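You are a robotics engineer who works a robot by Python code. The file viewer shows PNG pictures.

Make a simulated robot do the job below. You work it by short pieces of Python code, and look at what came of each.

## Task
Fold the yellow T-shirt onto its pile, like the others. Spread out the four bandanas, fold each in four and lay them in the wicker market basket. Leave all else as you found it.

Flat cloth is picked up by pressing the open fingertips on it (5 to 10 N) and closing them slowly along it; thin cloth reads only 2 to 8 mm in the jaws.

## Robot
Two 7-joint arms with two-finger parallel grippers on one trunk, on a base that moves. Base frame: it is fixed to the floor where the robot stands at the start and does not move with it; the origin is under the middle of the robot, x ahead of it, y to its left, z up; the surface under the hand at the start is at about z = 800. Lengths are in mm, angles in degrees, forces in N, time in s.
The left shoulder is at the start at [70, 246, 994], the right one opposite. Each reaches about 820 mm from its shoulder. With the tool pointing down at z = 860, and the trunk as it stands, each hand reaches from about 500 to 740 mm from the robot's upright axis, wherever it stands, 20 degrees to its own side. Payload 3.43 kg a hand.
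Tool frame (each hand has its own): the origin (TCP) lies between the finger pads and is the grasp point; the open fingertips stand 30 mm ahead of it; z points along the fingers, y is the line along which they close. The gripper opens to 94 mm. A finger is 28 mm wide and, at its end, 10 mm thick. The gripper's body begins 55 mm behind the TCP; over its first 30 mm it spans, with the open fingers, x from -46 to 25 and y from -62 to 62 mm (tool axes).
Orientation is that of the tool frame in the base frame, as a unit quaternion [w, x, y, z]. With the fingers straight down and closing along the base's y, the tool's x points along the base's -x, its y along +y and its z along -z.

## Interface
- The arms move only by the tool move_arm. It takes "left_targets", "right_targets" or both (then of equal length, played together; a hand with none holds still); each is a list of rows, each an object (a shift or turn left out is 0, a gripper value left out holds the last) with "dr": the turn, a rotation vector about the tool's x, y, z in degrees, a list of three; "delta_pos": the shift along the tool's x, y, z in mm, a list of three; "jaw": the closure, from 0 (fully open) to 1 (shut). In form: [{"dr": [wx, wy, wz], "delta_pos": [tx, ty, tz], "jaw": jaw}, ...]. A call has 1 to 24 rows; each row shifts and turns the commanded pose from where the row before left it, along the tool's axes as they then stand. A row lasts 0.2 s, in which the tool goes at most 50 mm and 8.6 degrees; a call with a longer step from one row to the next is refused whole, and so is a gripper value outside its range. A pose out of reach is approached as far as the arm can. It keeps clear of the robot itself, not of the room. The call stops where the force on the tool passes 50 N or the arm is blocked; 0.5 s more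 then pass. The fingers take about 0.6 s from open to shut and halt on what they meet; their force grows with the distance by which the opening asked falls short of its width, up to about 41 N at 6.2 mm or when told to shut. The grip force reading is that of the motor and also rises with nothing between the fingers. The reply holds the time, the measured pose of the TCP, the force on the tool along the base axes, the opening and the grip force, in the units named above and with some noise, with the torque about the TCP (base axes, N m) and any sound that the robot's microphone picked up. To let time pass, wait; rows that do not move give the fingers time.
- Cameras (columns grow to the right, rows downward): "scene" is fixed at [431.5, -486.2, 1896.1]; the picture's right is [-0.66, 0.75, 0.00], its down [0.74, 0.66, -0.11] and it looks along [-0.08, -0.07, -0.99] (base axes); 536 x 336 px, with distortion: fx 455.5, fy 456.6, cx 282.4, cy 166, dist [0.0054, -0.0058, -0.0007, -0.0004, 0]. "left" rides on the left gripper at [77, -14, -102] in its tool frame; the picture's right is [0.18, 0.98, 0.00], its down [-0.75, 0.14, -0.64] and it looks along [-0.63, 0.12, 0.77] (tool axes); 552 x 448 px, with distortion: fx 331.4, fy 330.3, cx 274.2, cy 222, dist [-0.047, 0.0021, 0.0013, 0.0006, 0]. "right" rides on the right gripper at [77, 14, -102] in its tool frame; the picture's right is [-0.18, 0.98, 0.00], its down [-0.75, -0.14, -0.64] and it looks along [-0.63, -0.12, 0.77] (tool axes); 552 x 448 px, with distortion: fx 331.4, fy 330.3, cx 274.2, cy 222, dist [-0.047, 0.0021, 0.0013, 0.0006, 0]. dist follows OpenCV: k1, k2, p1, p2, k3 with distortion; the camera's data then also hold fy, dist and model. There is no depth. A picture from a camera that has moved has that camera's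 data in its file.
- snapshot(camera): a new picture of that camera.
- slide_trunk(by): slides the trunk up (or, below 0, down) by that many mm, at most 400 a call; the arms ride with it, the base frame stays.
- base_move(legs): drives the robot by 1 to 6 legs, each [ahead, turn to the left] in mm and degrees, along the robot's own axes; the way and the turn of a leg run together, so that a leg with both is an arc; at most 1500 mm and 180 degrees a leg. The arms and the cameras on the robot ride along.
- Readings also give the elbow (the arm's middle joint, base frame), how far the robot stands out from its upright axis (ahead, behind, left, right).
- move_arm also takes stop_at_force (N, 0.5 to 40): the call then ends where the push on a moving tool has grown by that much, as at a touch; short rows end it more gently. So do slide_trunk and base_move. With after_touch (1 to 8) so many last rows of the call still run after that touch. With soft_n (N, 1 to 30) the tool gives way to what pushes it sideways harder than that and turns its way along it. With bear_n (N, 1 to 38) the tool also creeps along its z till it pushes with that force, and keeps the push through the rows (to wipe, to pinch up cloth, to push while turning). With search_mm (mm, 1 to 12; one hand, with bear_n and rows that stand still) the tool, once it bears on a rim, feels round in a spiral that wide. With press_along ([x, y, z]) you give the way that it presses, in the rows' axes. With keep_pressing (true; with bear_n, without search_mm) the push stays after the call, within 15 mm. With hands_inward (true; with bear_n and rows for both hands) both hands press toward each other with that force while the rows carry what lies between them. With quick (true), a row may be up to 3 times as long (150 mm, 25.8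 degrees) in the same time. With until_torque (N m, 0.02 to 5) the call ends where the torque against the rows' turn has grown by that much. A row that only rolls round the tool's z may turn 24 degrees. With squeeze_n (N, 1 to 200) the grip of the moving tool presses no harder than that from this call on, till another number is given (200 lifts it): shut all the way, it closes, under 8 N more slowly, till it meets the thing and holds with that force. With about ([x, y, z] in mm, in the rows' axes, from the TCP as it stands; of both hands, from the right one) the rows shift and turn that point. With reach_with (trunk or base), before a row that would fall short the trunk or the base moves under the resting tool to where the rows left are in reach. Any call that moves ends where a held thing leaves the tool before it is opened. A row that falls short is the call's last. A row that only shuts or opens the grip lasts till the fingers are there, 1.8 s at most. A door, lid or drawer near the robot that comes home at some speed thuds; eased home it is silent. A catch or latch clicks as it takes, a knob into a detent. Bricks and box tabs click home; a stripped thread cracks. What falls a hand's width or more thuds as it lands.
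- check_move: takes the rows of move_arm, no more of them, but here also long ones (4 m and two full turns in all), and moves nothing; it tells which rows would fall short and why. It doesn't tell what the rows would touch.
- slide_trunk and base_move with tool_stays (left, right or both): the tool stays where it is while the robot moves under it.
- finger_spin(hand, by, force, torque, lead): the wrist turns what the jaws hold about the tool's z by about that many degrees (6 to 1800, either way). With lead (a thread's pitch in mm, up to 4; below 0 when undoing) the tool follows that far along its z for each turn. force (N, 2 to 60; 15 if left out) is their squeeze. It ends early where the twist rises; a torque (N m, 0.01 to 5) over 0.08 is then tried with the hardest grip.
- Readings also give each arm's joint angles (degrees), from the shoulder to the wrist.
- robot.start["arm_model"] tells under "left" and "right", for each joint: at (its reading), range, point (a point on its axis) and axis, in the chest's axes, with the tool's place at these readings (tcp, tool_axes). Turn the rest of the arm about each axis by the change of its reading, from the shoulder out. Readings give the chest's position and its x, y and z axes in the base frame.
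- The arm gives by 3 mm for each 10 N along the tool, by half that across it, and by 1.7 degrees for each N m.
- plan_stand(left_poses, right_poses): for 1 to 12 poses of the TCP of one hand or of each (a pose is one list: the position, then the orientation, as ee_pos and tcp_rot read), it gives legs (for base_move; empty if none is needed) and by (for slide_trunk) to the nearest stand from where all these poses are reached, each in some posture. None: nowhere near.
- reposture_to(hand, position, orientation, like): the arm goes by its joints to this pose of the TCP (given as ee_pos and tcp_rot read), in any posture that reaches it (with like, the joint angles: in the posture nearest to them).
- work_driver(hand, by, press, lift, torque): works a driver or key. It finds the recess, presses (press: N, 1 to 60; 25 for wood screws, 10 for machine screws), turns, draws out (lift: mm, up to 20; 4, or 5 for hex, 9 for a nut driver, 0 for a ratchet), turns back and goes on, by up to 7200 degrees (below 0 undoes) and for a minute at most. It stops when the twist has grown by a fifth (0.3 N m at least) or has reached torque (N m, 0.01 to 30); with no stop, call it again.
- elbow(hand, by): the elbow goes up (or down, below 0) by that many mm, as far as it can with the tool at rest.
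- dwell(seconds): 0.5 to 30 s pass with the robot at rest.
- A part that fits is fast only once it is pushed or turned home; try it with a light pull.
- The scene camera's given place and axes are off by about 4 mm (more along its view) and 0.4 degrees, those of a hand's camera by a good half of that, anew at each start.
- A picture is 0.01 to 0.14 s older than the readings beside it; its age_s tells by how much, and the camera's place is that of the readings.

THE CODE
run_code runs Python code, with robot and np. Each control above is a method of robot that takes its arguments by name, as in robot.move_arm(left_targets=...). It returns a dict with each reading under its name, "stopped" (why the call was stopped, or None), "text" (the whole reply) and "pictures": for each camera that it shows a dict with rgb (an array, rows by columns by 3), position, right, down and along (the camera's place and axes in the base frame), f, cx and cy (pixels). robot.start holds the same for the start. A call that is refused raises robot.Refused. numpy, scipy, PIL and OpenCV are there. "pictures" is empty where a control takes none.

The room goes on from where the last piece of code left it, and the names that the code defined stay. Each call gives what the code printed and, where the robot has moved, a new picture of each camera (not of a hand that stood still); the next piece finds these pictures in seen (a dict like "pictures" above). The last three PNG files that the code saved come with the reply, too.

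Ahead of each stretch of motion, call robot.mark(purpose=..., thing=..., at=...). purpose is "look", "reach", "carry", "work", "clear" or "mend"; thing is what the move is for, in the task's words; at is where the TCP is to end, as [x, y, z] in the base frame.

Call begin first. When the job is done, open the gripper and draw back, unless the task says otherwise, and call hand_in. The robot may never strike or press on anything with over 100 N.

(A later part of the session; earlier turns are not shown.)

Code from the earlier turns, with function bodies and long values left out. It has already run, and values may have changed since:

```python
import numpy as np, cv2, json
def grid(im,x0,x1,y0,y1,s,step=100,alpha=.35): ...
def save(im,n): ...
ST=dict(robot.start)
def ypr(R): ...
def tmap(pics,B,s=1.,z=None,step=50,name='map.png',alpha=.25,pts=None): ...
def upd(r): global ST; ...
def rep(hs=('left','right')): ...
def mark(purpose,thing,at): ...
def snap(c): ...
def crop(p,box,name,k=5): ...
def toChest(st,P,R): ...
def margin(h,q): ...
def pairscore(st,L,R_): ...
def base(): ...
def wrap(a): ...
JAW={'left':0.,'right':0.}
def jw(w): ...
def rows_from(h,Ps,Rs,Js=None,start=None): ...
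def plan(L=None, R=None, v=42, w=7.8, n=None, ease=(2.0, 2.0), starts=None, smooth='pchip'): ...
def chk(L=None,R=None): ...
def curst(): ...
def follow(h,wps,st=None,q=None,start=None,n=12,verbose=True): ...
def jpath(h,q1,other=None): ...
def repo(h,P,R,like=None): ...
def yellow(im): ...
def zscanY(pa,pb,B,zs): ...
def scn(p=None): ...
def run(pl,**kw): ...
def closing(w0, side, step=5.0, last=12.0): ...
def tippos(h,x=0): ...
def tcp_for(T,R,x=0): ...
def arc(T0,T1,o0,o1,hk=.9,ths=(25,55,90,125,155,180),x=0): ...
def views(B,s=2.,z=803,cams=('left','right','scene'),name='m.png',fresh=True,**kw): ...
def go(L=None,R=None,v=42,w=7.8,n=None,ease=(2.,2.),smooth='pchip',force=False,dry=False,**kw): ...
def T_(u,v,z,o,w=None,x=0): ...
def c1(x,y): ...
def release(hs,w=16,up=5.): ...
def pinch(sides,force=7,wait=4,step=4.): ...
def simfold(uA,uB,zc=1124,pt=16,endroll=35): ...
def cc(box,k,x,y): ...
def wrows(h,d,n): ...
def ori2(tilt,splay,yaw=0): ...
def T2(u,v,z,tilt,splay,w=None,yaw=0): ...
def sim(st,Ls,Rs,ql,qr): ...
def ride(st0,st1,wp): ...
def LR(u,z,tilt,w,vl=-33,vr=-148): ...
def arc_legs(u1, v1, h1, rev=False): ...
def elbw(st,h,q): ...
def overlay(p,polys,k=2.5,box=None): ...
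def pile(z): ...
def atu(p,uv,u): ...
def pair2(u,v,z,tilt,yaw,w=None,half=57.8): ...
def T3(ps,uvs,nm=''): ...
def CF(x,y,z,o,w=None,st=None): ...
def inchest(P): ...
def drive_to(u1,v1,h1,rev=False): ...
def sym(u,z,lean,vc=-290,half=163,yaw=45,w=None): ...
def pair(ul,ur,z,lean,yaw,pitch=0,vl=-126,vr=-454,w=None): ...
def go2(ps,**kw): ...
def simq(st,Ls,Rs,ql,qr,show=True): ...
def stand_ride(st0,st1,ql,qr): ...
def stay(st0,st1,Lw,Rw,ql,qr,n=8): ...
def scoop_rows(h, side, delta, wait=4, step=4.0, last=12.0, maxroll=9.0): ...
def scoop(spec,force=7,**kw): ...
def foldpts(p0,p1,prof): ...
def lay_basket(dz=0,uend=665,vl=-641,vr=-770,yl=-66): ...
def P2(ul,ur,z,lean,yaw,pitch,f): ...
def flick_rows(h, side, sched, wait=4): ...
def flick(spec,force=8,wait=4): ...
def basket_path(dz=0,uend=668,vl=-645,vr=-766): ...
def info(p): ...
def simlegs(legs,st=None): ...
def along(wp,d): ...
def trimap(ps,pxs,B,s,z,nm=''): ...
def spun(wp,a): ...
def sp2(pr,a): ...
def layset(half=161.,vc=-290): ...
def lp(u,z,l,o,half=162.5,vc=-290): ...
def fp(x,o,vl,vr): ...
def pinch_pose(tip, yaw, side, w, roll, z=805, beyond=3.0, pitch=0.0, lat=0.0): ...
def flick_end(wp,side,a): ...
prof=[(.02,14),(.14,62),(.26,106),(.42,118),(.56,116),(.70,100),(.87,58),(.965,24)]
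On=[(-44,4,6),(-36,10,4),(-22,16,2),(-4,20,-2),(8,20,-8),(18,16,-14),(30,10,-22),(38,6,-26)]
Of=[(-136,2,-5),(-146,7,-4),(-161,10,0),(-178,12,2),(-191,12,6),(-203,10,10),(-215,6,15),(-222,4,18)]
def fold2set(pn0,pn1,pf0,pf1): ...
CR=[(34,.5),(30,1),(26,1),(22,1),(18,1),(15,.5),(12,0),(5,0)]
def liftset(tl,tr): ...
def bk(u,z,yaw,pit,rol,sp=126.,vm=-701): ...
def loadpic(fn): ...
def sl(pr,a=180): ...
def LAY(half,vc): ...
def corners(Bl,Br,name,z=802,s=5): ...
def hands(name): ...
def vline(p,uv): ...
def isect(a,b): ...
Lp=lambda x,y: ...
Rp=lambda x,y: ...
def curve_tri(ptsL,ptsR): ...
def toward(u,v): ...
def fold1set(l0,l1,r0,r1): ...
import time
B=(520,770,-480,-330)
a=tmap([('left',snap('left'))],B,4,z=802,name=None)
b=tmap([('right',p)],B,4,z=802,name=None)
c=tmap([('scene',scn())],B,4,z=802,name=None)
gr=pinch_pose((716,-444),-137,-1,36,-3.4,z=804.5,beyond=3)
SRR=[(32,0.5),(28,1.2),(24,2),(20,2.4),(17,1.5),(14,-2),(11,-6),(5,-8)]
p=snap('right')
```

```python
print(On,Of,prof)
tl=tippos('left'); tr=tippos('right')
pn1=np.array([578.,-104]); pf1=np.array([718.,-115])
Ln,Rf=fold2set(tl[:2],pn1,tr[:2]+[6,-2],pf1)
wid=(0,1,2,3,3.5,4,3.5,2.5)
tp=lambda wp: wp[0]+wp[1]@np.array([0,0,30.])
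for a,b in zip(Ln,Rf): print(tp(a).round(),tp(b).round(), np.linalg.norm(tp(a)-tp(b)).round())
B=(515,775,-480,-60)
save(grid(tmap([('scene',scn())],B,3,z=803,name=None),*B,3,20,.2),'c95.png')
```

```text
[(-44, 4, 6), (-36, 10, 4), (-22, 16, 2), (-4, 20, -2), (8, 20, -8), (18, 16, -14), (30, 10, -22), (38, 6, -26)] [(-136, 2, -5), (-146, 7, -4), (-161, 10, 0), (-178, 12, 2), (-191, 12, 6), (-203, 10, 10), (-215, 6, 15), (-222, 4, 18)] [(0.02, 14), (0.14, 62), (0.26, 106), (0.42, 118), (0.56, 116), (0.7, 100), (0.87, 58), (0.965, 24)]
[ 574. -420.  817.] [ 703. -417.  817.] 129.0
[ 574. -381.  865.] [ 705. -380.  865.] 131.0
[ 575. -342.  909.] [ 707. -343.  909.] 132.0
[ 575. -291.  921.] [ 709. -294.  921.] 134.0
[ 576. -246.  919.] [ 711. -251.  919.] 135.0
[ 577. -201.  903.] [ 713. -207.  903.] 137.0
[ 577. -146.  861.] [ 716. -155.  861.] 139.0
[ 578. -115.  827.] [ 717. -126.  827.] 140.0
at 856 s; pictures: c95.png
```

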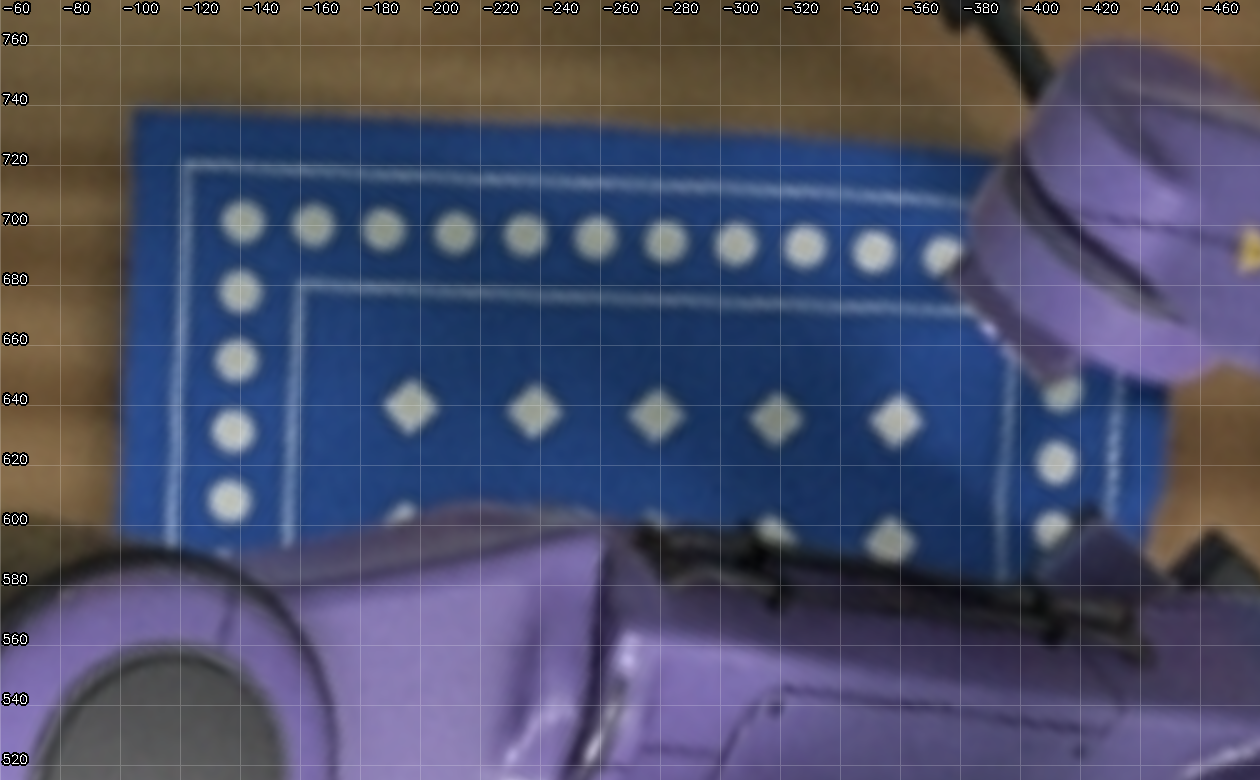

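```python
def widen(Ls,Rs,wid): 
    return [(a[0]-np.array([d,0,0]),a[1],a[2]) for a,d in zip(Ls,wid)],[(b[0]+np.array([d,0,0]),b[1],b[2]) for b,d in zip(Rs,wid)]
Ln2,Rf2=widen(Ln,Rf,(0,1.5,3,4,4,4,3.5,2))
st=curst(); print(st)
ql=np.array(ST['left_joint angles']); qr=np.array(ST['right_joint angles'])
ql,qr,e,c=simq(st,Ln2[:4],Rf2[:4],ql,qr); print(e,c)
```

```text
(np.float64(210.62686373088619), np.float64(-298.82239587234875), np.float64(0.30692336599572567), np.float64(1249.6))
[ 570. -420.  847.] [  87  -14   56   83   65   69 -141] 0 | [ 706. -418.  847.] [95 20 45 84 94 57 -6] 0 clr 18
[ 567. -380.  894.] [  96   -3   58  102   58   68 -124] 0 | [ 711. -380.  895.] [100  14  47  81  98  68   1] 0 clr 40
[ 564. -340.  938.] [ 102    6   60  116   50   72 -106] 0 | [ 715. -341.  939.] [103   7  49  77 101  77  13] 0 clr 69
[ 561. -289.  949.] [103  16  58 126  40  76 -87] 0 | [ 719. -292.  950.] [101  -1  51  67 105  82  26] 0 clr 98
0.10462324417714755 17.68162555759335
at 856 s; pictures: none, as the robot has not moved
```

```python
mark('work','blue bandana',Rf2[-1][0])
go(Ln2[:4],Rf2[:4],v=26,ease=(2,1))
print(ST['left_grip_width'],ST['right_grip_width'])
assert ST['left_grip_width']>1.2 and ST['right_grip_width']>1.2
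upd(robot.base_move(legs=[[20,26]],tool_stays='both'))
print(base())
ql=np.array(ST['left_joint angles']); qr=np.array(ST['right_joint angles'])
ql,qr,e,c=simq(curst(),Ln2[4:],Rf2[4:],ql,qr); print(e,c)
if c>=0 and e<3:
    go(Ln2[4:],Rf2[4:],v=26,ease=(1,2))
rep(); print(tippos('left'),tippos('right'))
views((515,775,-300,-40),2.,z=804,name='c96.png')
```

```text
['stops so far: 3']
2.6 2.6
(np.float64(233.16552140108797), np.float64(-295.07954796928703), np.float64(26.900000000000002))
[ 561. -243.  947.] [ 97   2  64 116  42  70 -94] 0 | [ 722. -249.  948.] [113  32  41  99 102  70  62] 0 clr 103
[ 563. -196.  931.] [ 94  13  62 119  40  64 -90] 0 | [ 724. -205.  932.] [107  23  43  89 105  72  74] 0 clr 92
[ 564. -139.  888.] [ 86  27  60 118  38  53 -86] 0 | [ 726. -150.  890.] [ 98   9  44  71 107  76  82] 0 clr 83
[ 566. -107.  854.] [ 79  34  60 114  37  45 -82] 0 | [ 727. -120.  855.] [ 89   0  43  53 109  82  82] 0 clr 80
0.18152429626914213 79.78488618348294
['stops so far: 3']
left [ 566.  -106.1  855.9] [ 38.1   6.1 -26.2] F [ 3.2 -0.5 -0.6] w 2.6 g 41.3 q [ 80  34  60 115  37  45 -81] elb [ 343.  194. 1193.]
right [ 724.5 -119.4  855.4] [138.    4.1  18.2] F [-3.   0.4 -2. ] w 2.6 g 40.3 q [ 89   1  44  54 108  82  82] elb [ 655. -337. 1222.]
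chest [ 231.3 -293.6 1250.4] head 26.7 t 866.0
[ 576.45975942 -114.80944453  829.14358849] [ 716.75033166 -124.99597793  826.97306809]
at 866 s; pictures: scene, right, left, c96.png
```

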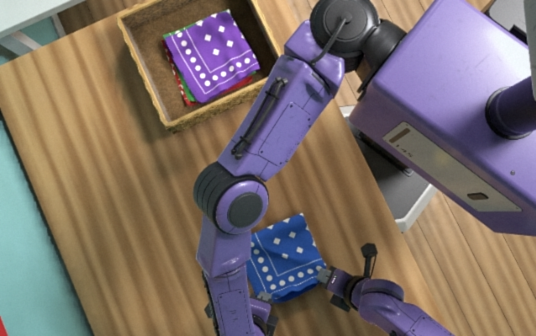

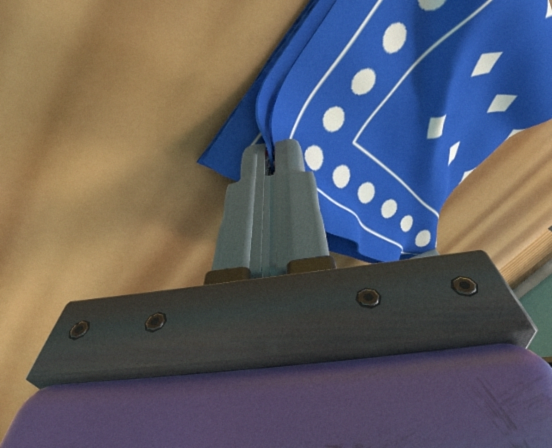

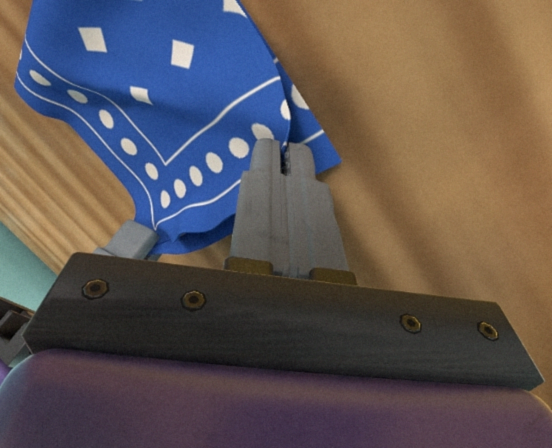

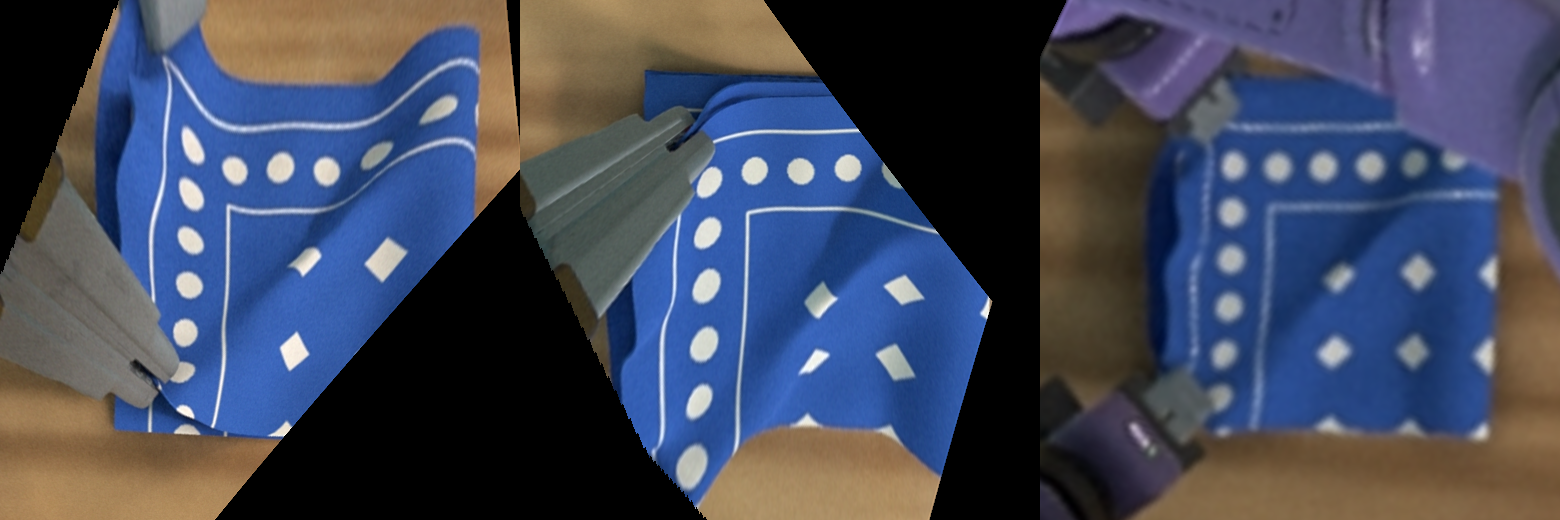

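```python
go([T_(577,-111,814,(40,5,-27))],[T_(718,-119,815,(-224,3,18))],v=10,ease=(1,1))
Pl=tippos('left'); Pr=tippos('right'); print(Pl,Pr)
mark('clear','blue bandana',[545,-80,890])
release(['left','right'],w=18,up=4)
Pl=tippos('left'); Pr=tippos('right')
Ls=[T_(Pl[0]-12,Pl[1]+16,Pl[2]+9,(41,4,-24)),T_(560,-92,858,(43,2,-14))]
Rs=[T_(Pr[0]+12,Pr[1]+15,Pr[2]+9,(-224,2,8)),T_(733,-100,860,(-225,2,2))]
go(Ls,Rs,v=18,ease=(1,1))
rep()
views((515,775,-300,-40),2.,z=804,name='c97.png')
```

```text
['stops so far: 3']
[ 577.98121355 -110.5487019   813.61105266] [ 718.45742082 -119.12414229  814.96167581]
['stops so far: 3']
['stops so far: 3']
left [554.5 -86.9 886.4] [ 42.5   1.7 -14.3] F [-0.3  0.5 -1.2] w 17.4 g 0.0 q [ 89  32  59 116  52  58 -87] elb [ 357.  190. 1232.]
right [ 733.6 -100.3  889.8] [135.3   2.2   2.1] F [-1.5 -0.1 -1.9] w 17.8 g 0.1 q [ 98   7  45  73 102  62 106] elb [ 670. -365. 1273.]
chest [ 231.4 -293.8 1250.3] head 26.7 t 869.5
at 870 s; pictures: scene, right, left, c97.png
```

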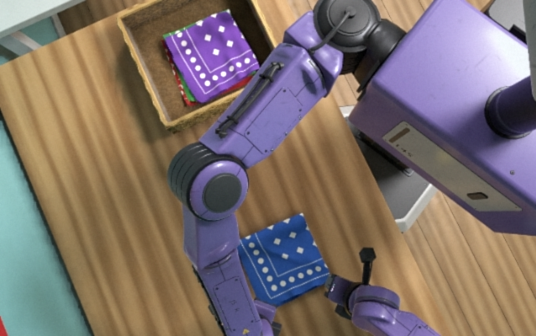

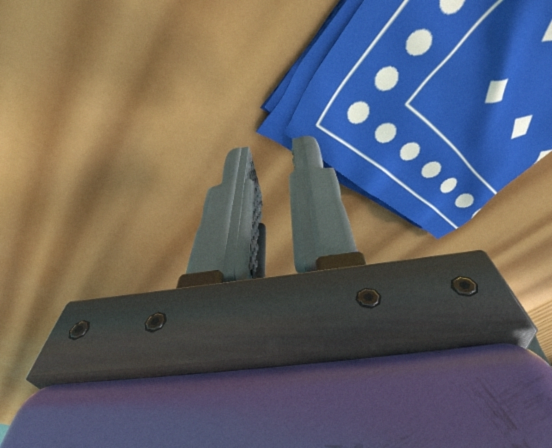

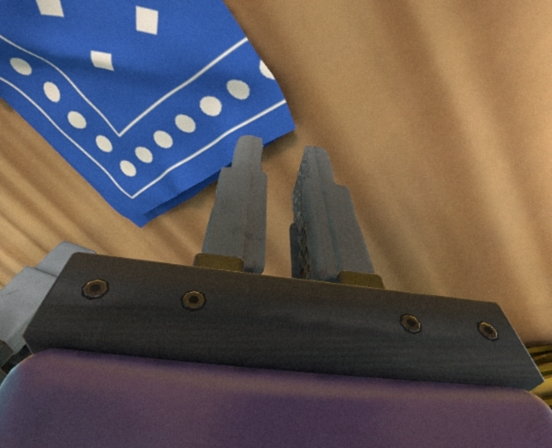

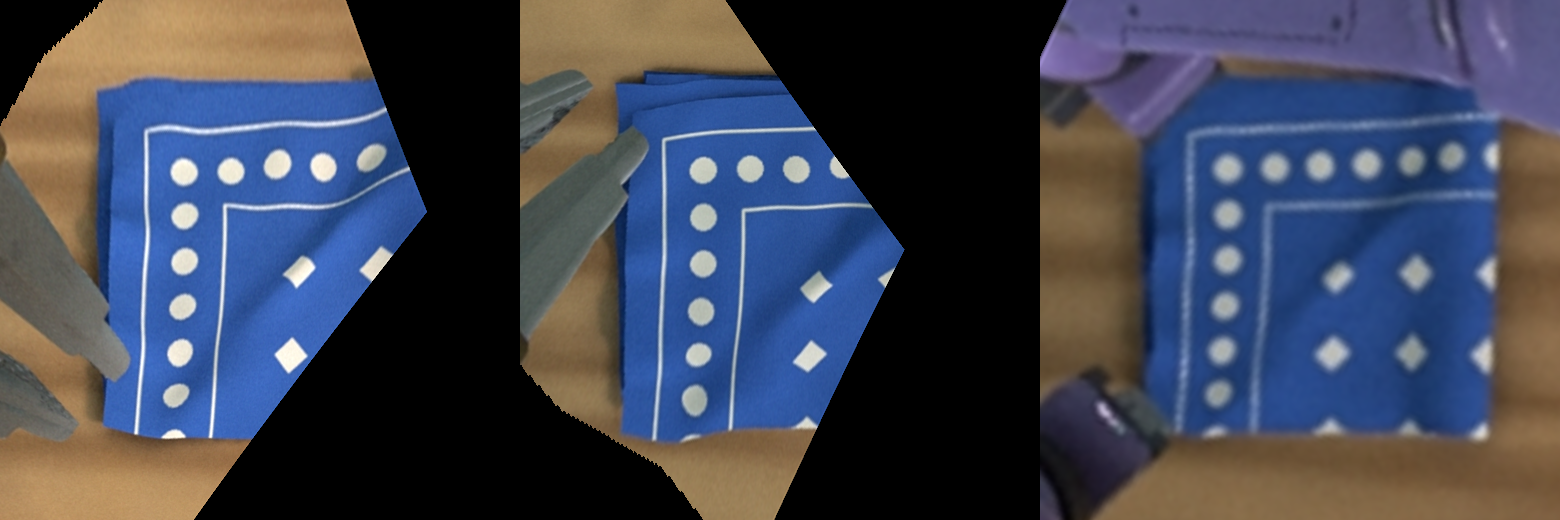

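```python
gl=pinch_pose((560,-96),47,-1,40,-7,z=806); gr=pinch_pose((558,-266),-225,-1,37.5,-6.5,z=806)
print(gl[0],gr[0])
hl=(gl[0]+[0,0,36],gl[1],40); hr=(gr[0]+[0,0,36],gr[1],37.5)
Ls=[T_(565,-98,856,(45,1,-10),30),hl]; Rs=[T_(660,-190,866,(-225,1,-2),30),hr]
ql=np.array(ST['left_joint angles']); qr=np.array(ST['right_joint angles'])
ql,qr,e,c=simq(curst(),Ls+[gl],Rs+[gr],ql,qr); print(e,c)
if c>=0 and e<3:
    mark('reach','blue bandana',gr[0])
    go(Ls,Rs,v=30)
    rep()
    corners((530,630,-160,-60),(530,630,-300,-200),'c98.png',z=803,s=6)
```

```text
[ 569.75912507 -105.10053135  835.77638455] [ 566.735529   -257.264471    835.80715567]
[561. -95. 886.] [ 90  27  60 113  55  62 -86] 0 | [ 660. -191.  896.] [112  17  37 109  88  45 137] 0 clr 31
[ 570. -105.  872.] [ 88  22  60 107  57  65 -86] 0 | [ 567. -257.  872.] [106  25  36 130  45  53 171] 0 clr 36
[ 570. -105.  836.] [ 83  20  59 103  55  62 -85] 0 | [ 567. -257.  836.] [ 98  25  37 125  39  54 171] 0 clr 36
0.1280093587722729 31.443837493566946
['stops so far: 3']
left [ 570.1 -104.6  872.3] [47.2  0.1 -7.3] F [-0.2  0.9  0.2] w 39.2 g 0.1 q [ 88  22  60 108  57  64 -86] elb [ 393.  158. 1225.]
right [ 566.4 -256.2  872.4] [135.1  -0.   -6.4] F [-1.5  0.4 -0.7] w 37.0 g 0.0 q [108  24  35 130  46  52 172] elb [ 689. -452. 1309.]
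chest [ 231.4 -293.7 1250.1] head 26.7 t 872.0
at 872 s; pictures: scene, right, left, c98.png
```

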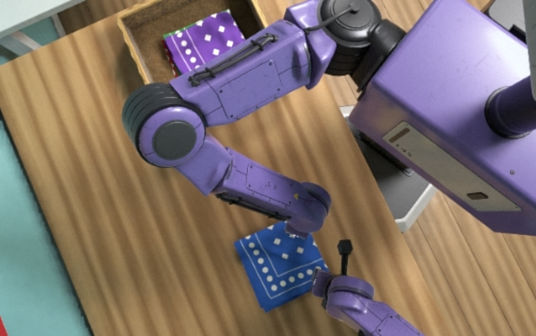

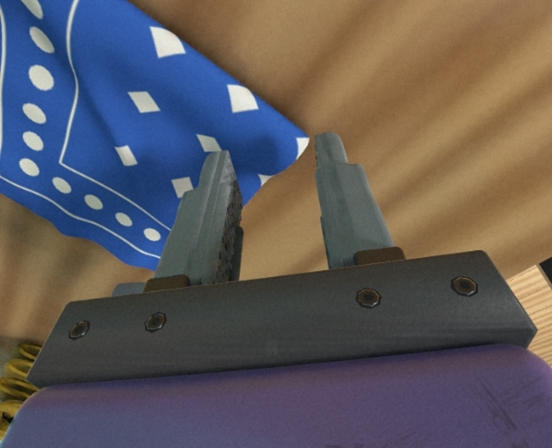

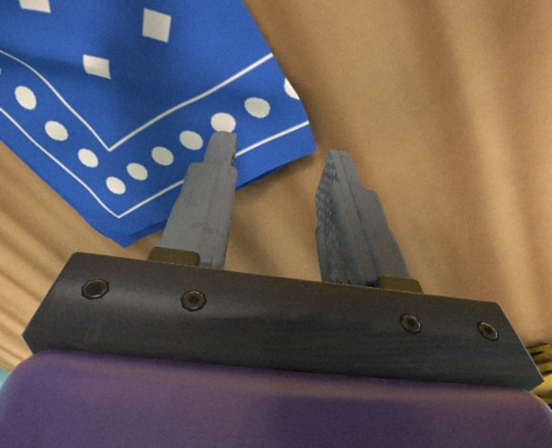

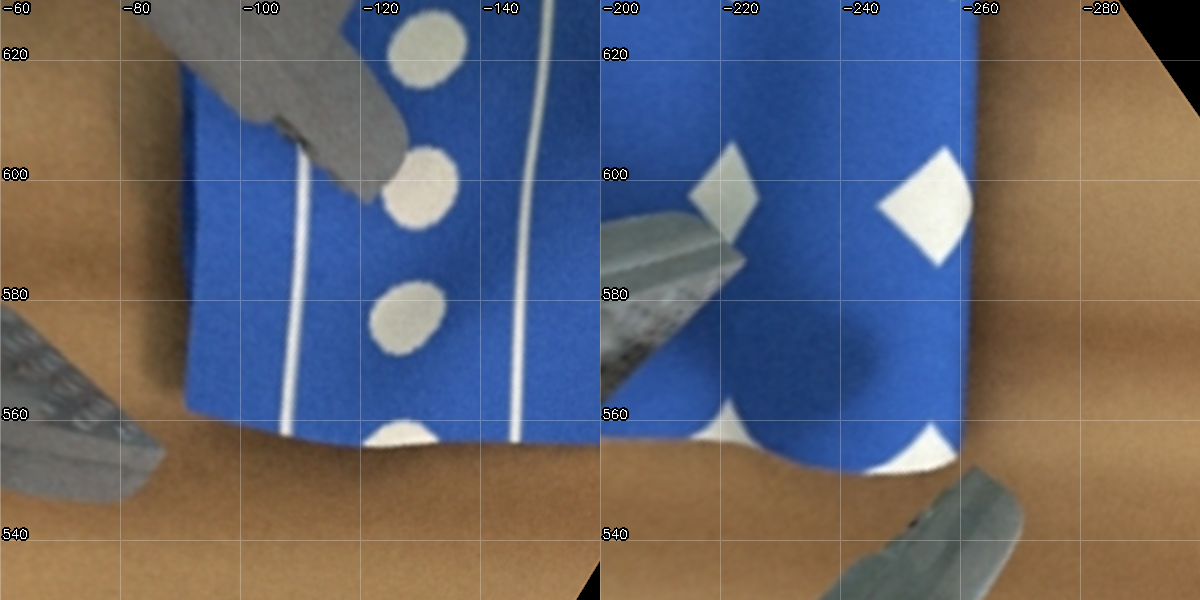

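```python
gl=pinch_pose((559.5,-94.5),47,-1,42,-7,z=806,beyond=3); gr=pinch_pose((556,-263),-225,-1,37.5,-6.5,z=806)
CL2=[(38,0.5),(34,0.8),(30,0.3),(26,-3),(22,-6),(18,-8),(13,-8),(5,-8)]
go([along(gl,-10),gl],[along(gr,-10),gr],v=16,ease=(1,1))
hands('c99.png')
flick({'left':(-1,CL2),'right':(-1,CR)})
rep(); print(tippos('left'),tippos('right'))
hands('d00.png')
```

```text
['stops so far: 3']
['left_mean force: [-0.84, 2.92, 8.24]', 'right_mean force: [-2.71, -0.38, 6.87]', 'stops so far: 3']
left [ 586.3 -120.4  834.2] [47.2  0.2  1.3] F [-1.8  2.4  8.4] w 3.7 g 7.1 q [ 84  10  58  93  62  70 -91] elb [ 428.  108. 1205.]
right [ 575.6 -243.   832.8] [135.   -0.   -6.9] F [-2.2 -1.4  7.7] w 3.7 g 41.8 q [ 97  24  38 122  42  54 169] elb [ 694. -452. 1262.]
chest [ 229.6 -294.  1251.9] head 26.8 t 876.4
[ 585.831608   -119.94039933  804.2073179 ] [ 578.13977925 -240.40942198  803.01934552]
at 877 s; pictures: scene, right, left, c99.png, d00.png
```

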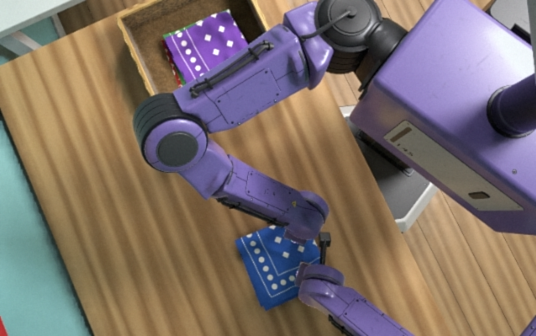

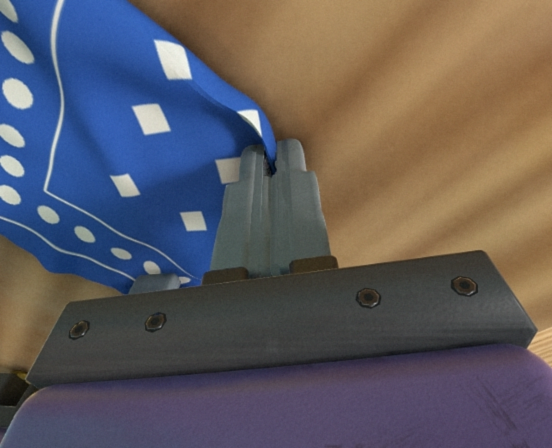

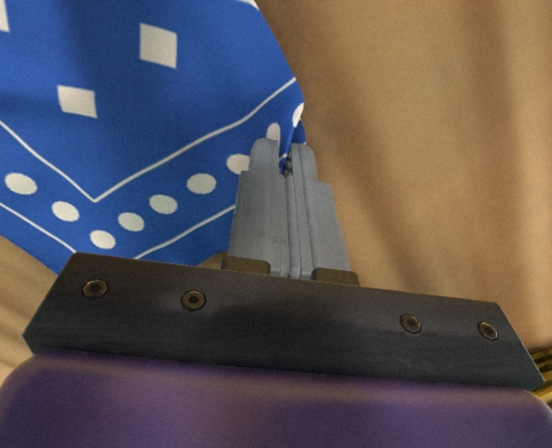

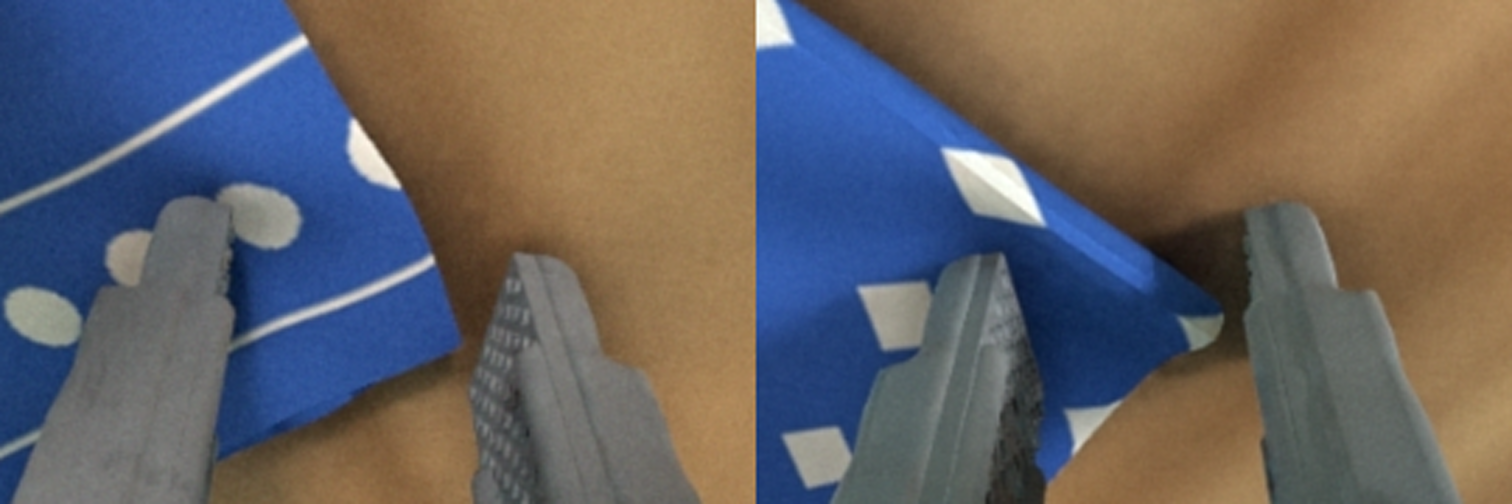

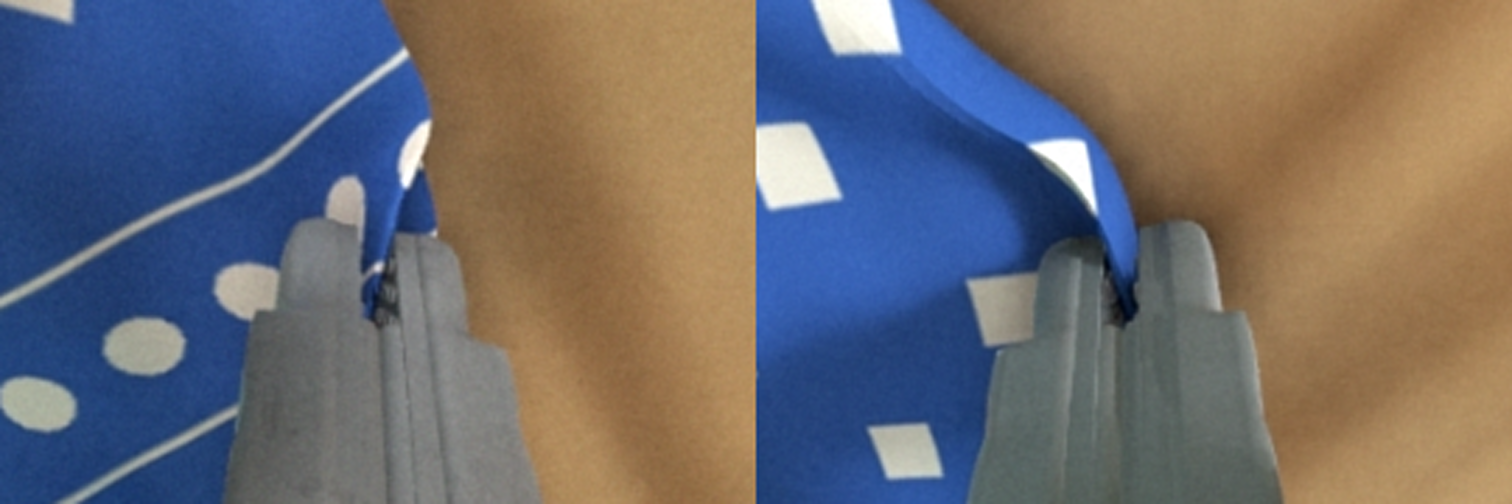

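```python
r=robot.snapshot(camera='left'); print(r['text'][:1500])
p=r['pictures']['left']; crop(p,(200,70,380,250),'d01.png',k=7)
p=snap('right'); crop(p,(60,150,300,330),'d02.png',k=5)
```

```text
taken
at 877 s; pictures: d01.png, d02.png
```

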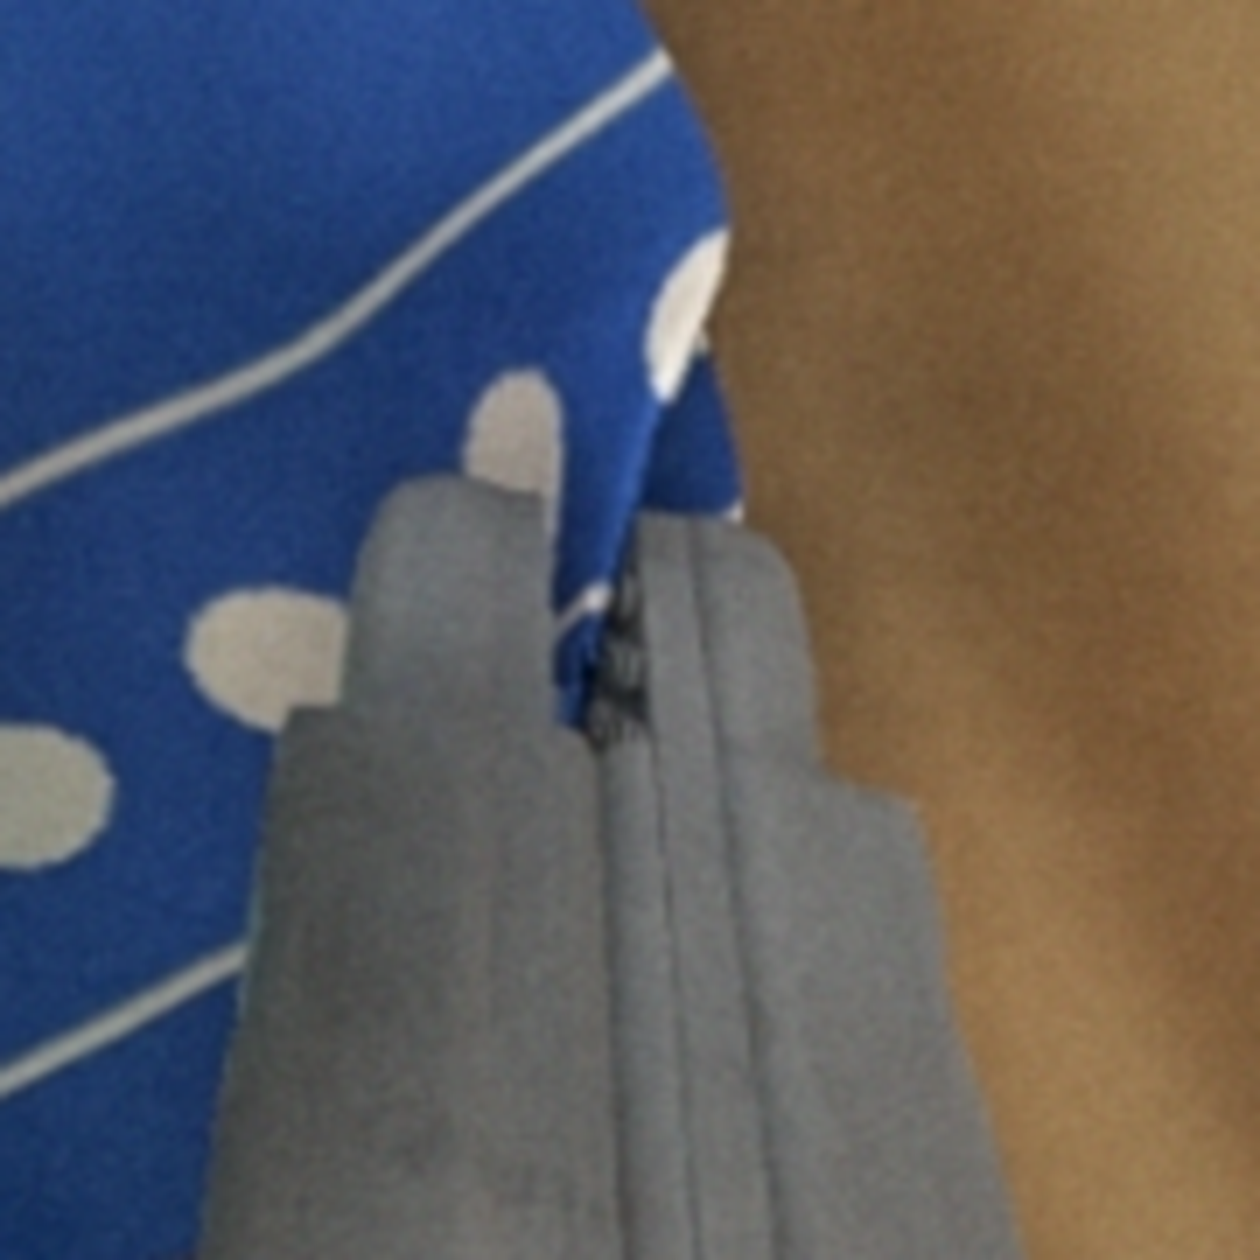

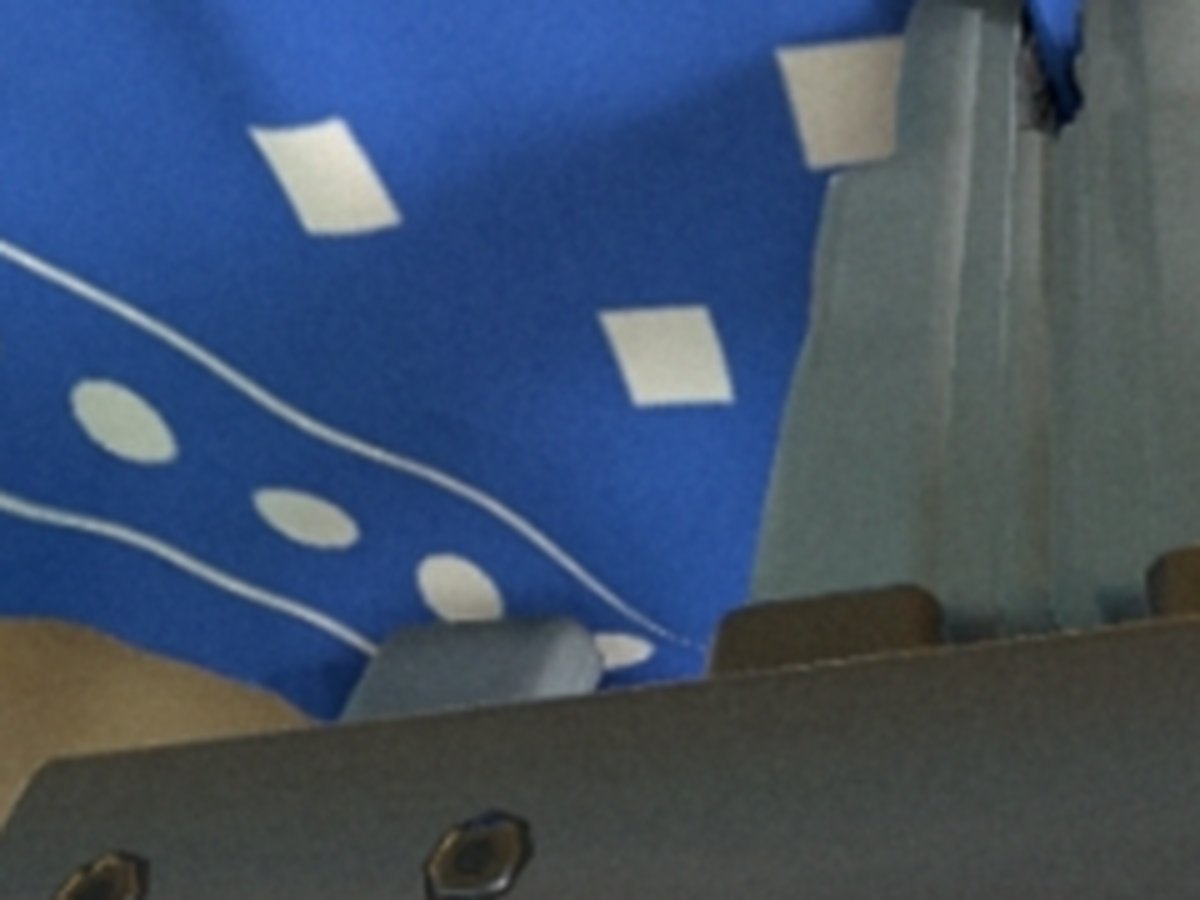

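```python
upd(robot.dwell(seconds=0.5)); rep()
corners((530,630,-160,-60),(530,630,-300,-200),'d03.png',z=802,s=6)
```

```text
left [ 586.3 -120.6  834.2] [47.2  0.2  1.4] F [-2.   2.5  8.3] w 3.7 g 7.8 q [ 84  10  58  93  62  70 -91] elb [ 428.  108. 1205.]
right [ 575.5 -243.1  832.8] [135.   -0.   -6.9] F [-2.3 -1.1  7.4] w 3.7 g 41.4 q [ 97  24  38 122  42  54 169] elb [ 694. -452. 1262.]
chest [ 229.6 -294.1 1251.8] head 26.7 t 877.0
at 877 s; pictures: scene, d03.png
```

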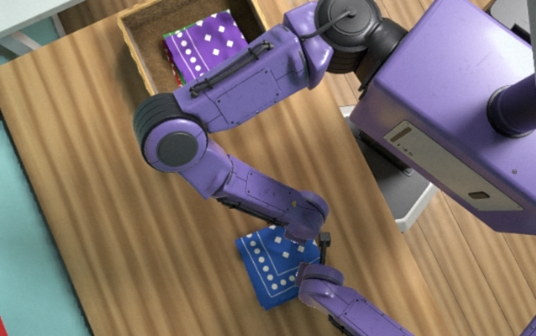

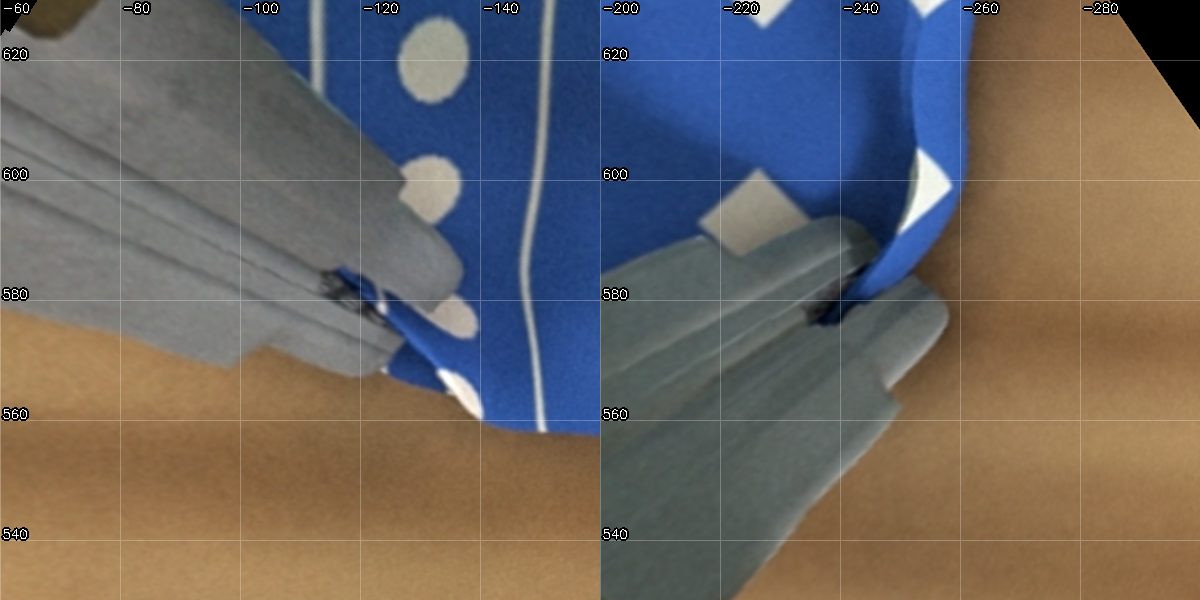

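```python
tl=tippos('left'); tr=tippos('right')
mark('carry','blue bandana',[640,-120,1100])
go([T_(tl[0]+1,tl[1]+1,816,(48,-1,0))],[T_(tr[0]+2,tr[1]-1,815,(-226,1,-7))],v=8,ease=(1,1))
rep()
hands('d04.png')
corners((530,630,-160,-60),(530,630,-300,-200),'d05.png',z=802,s=6)
```

```text
['stops so far: 3']
left [ 588.6 -118.7  843. ] [47.8 -1.1 -0. ] F [-0.4 -0.2 -0.7] w 3.7 g 7.4 q [ 84  12  60  94  63  69 -92] elb [ 423.  116. 1209.]
right [ 578.8 -244.3  842.2] [133.6   1.   -6.7] F [-1.  1. -2.] w 3.3 g 41.4 q [ 95  30  42 123  41  58 164] elb [ 695. -478. 1252.]
chest [ 231.5 -293.9 1251.7] head 26.7 t 878.1
at 878 s; pictures: scene, right, left, d04.png, d05.png
```

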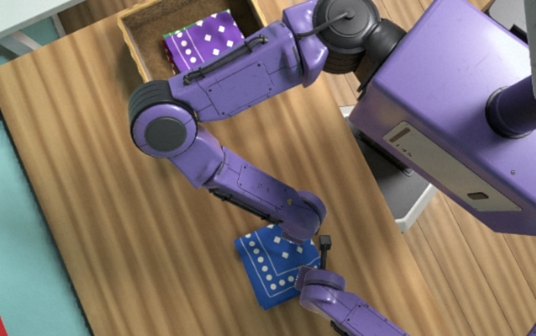

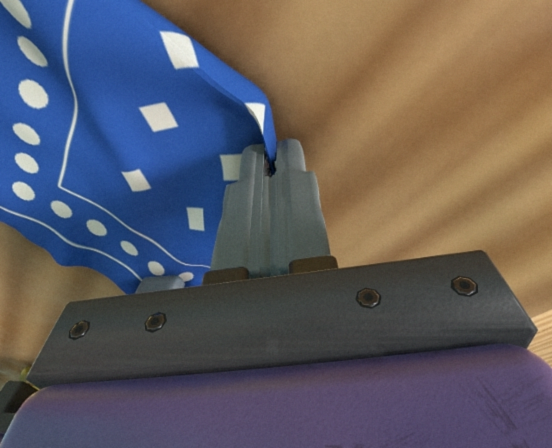

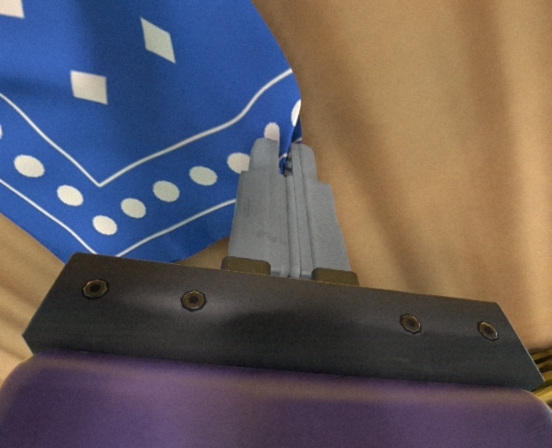

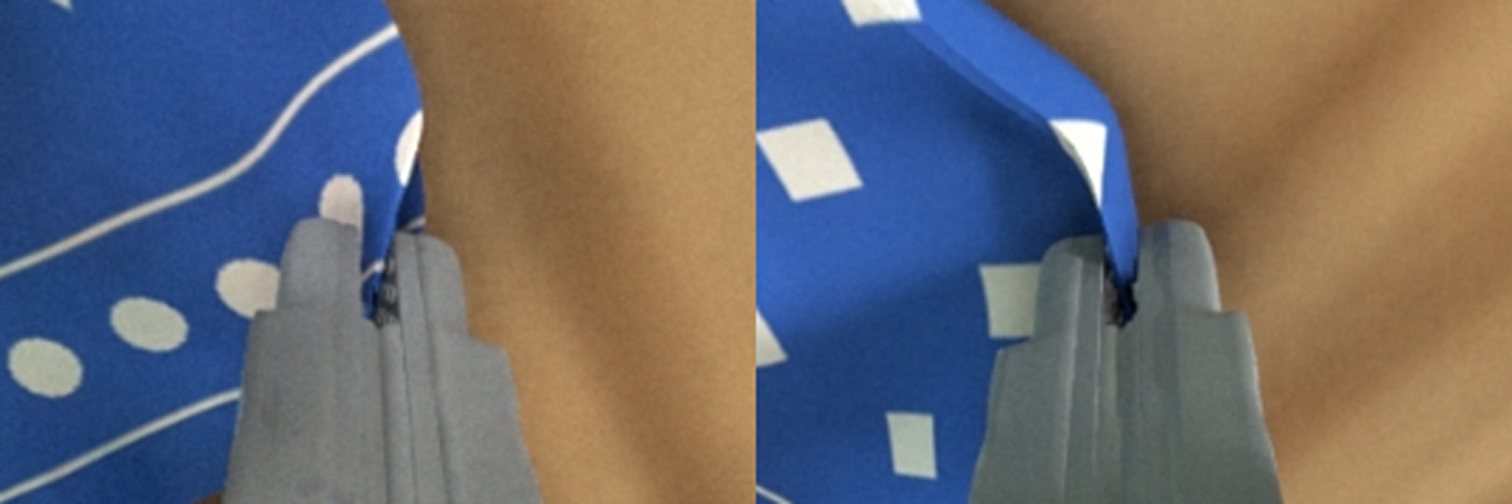

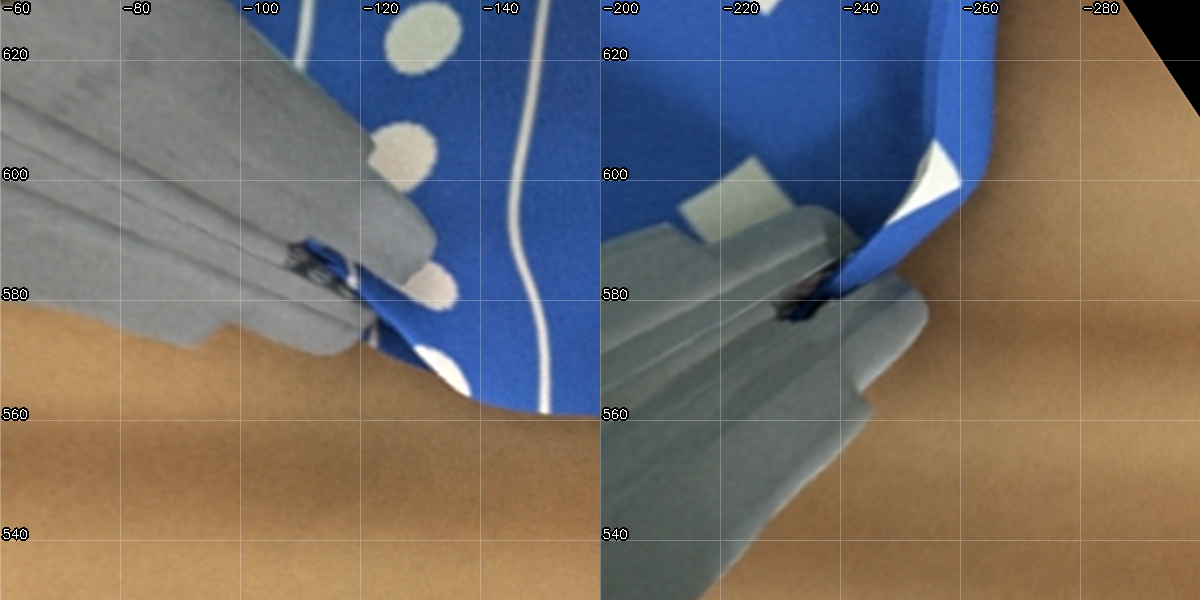

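```python
print(JAW)
r=run({'left':[{'jaw':1.},{}]})
print(r['text'])
rep(('left',))
p=snap('left'); crop(p,(200,70,380,250),'d06.png',k=6)
```

```text
{'left': 1.0, 'right': 1.0}
['left_mean force: [-0.44, -0.11, -0.83]', 'right_mean force: [-0.5, 1.5, -1.69]', 'stops so far: 3']
clock: 878.6
left_ee_pos: [494.7, -339.9, 842.7]
left_tcp_rot: [-0.009, -0.214, 0.977, -0.002]
left_contact_force: [-0.6, -0.2, -0.8]
left_mean force: [-0.44, -0.11, -0.83]
left_moment: [-0.11, -0.04, -0.02]
left_grip_width: 3.7
left_grasp_force: 6.6
left_joint angles: [84.4, 11.6, 59.5, 94.4, 63.1, 69.1, -91.8]
left_elbow: [435.0, -59.0, 1209.0]
right_ee_pos: [436.7, -451.8, 842.0]
right_tcp_rot: [-0.053, 0.82, -0.569, 0.026]
right_contact_force: [-0.2, 1.1, -1.8]
right_mean force: [-0.5, 1.5, -1.69]
right_moment: [0.01, -0.12, -0.03]
right_grip_width: 3.3
right_grasp_force: 40.7
right_joint angles: [94.9, 29.8, 42.2, 123.2, 41.1, 57.6, 164.0]
right_elbow: [453.0, -712.0, 1252.0]
left joints allow a turn about the tool's z of: [80.0, -340.0]
trunk travel left (down, up): [-831.0, 9.0]
robot x, y, heading: [98.7, -362.9, 3.7]
stands out: [460.0, 270.0, 350.0, 450.0]
chest position: [97.6, -361.1, 1251.8]
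chest axes: [[0.998, 0.0636, -0.0001], [-0.0636, 0.998, 0.0001], [0.0001, -0.0001, 1.0]]
stops so far: 3
left [ 588.4 -118.6  842.7] [47.8 -1.1 -0. ] F [-0.5 -0.4 -0.8] w 3.7 g 6.6 q [ 84  12  60  94  63  69 -92] elb [ 423.  116. 1209.]
chest [ 231.4 -293.9 1251.8] head 26.7 t 878.6
at 879 s; pictures: scene, d06.png
```

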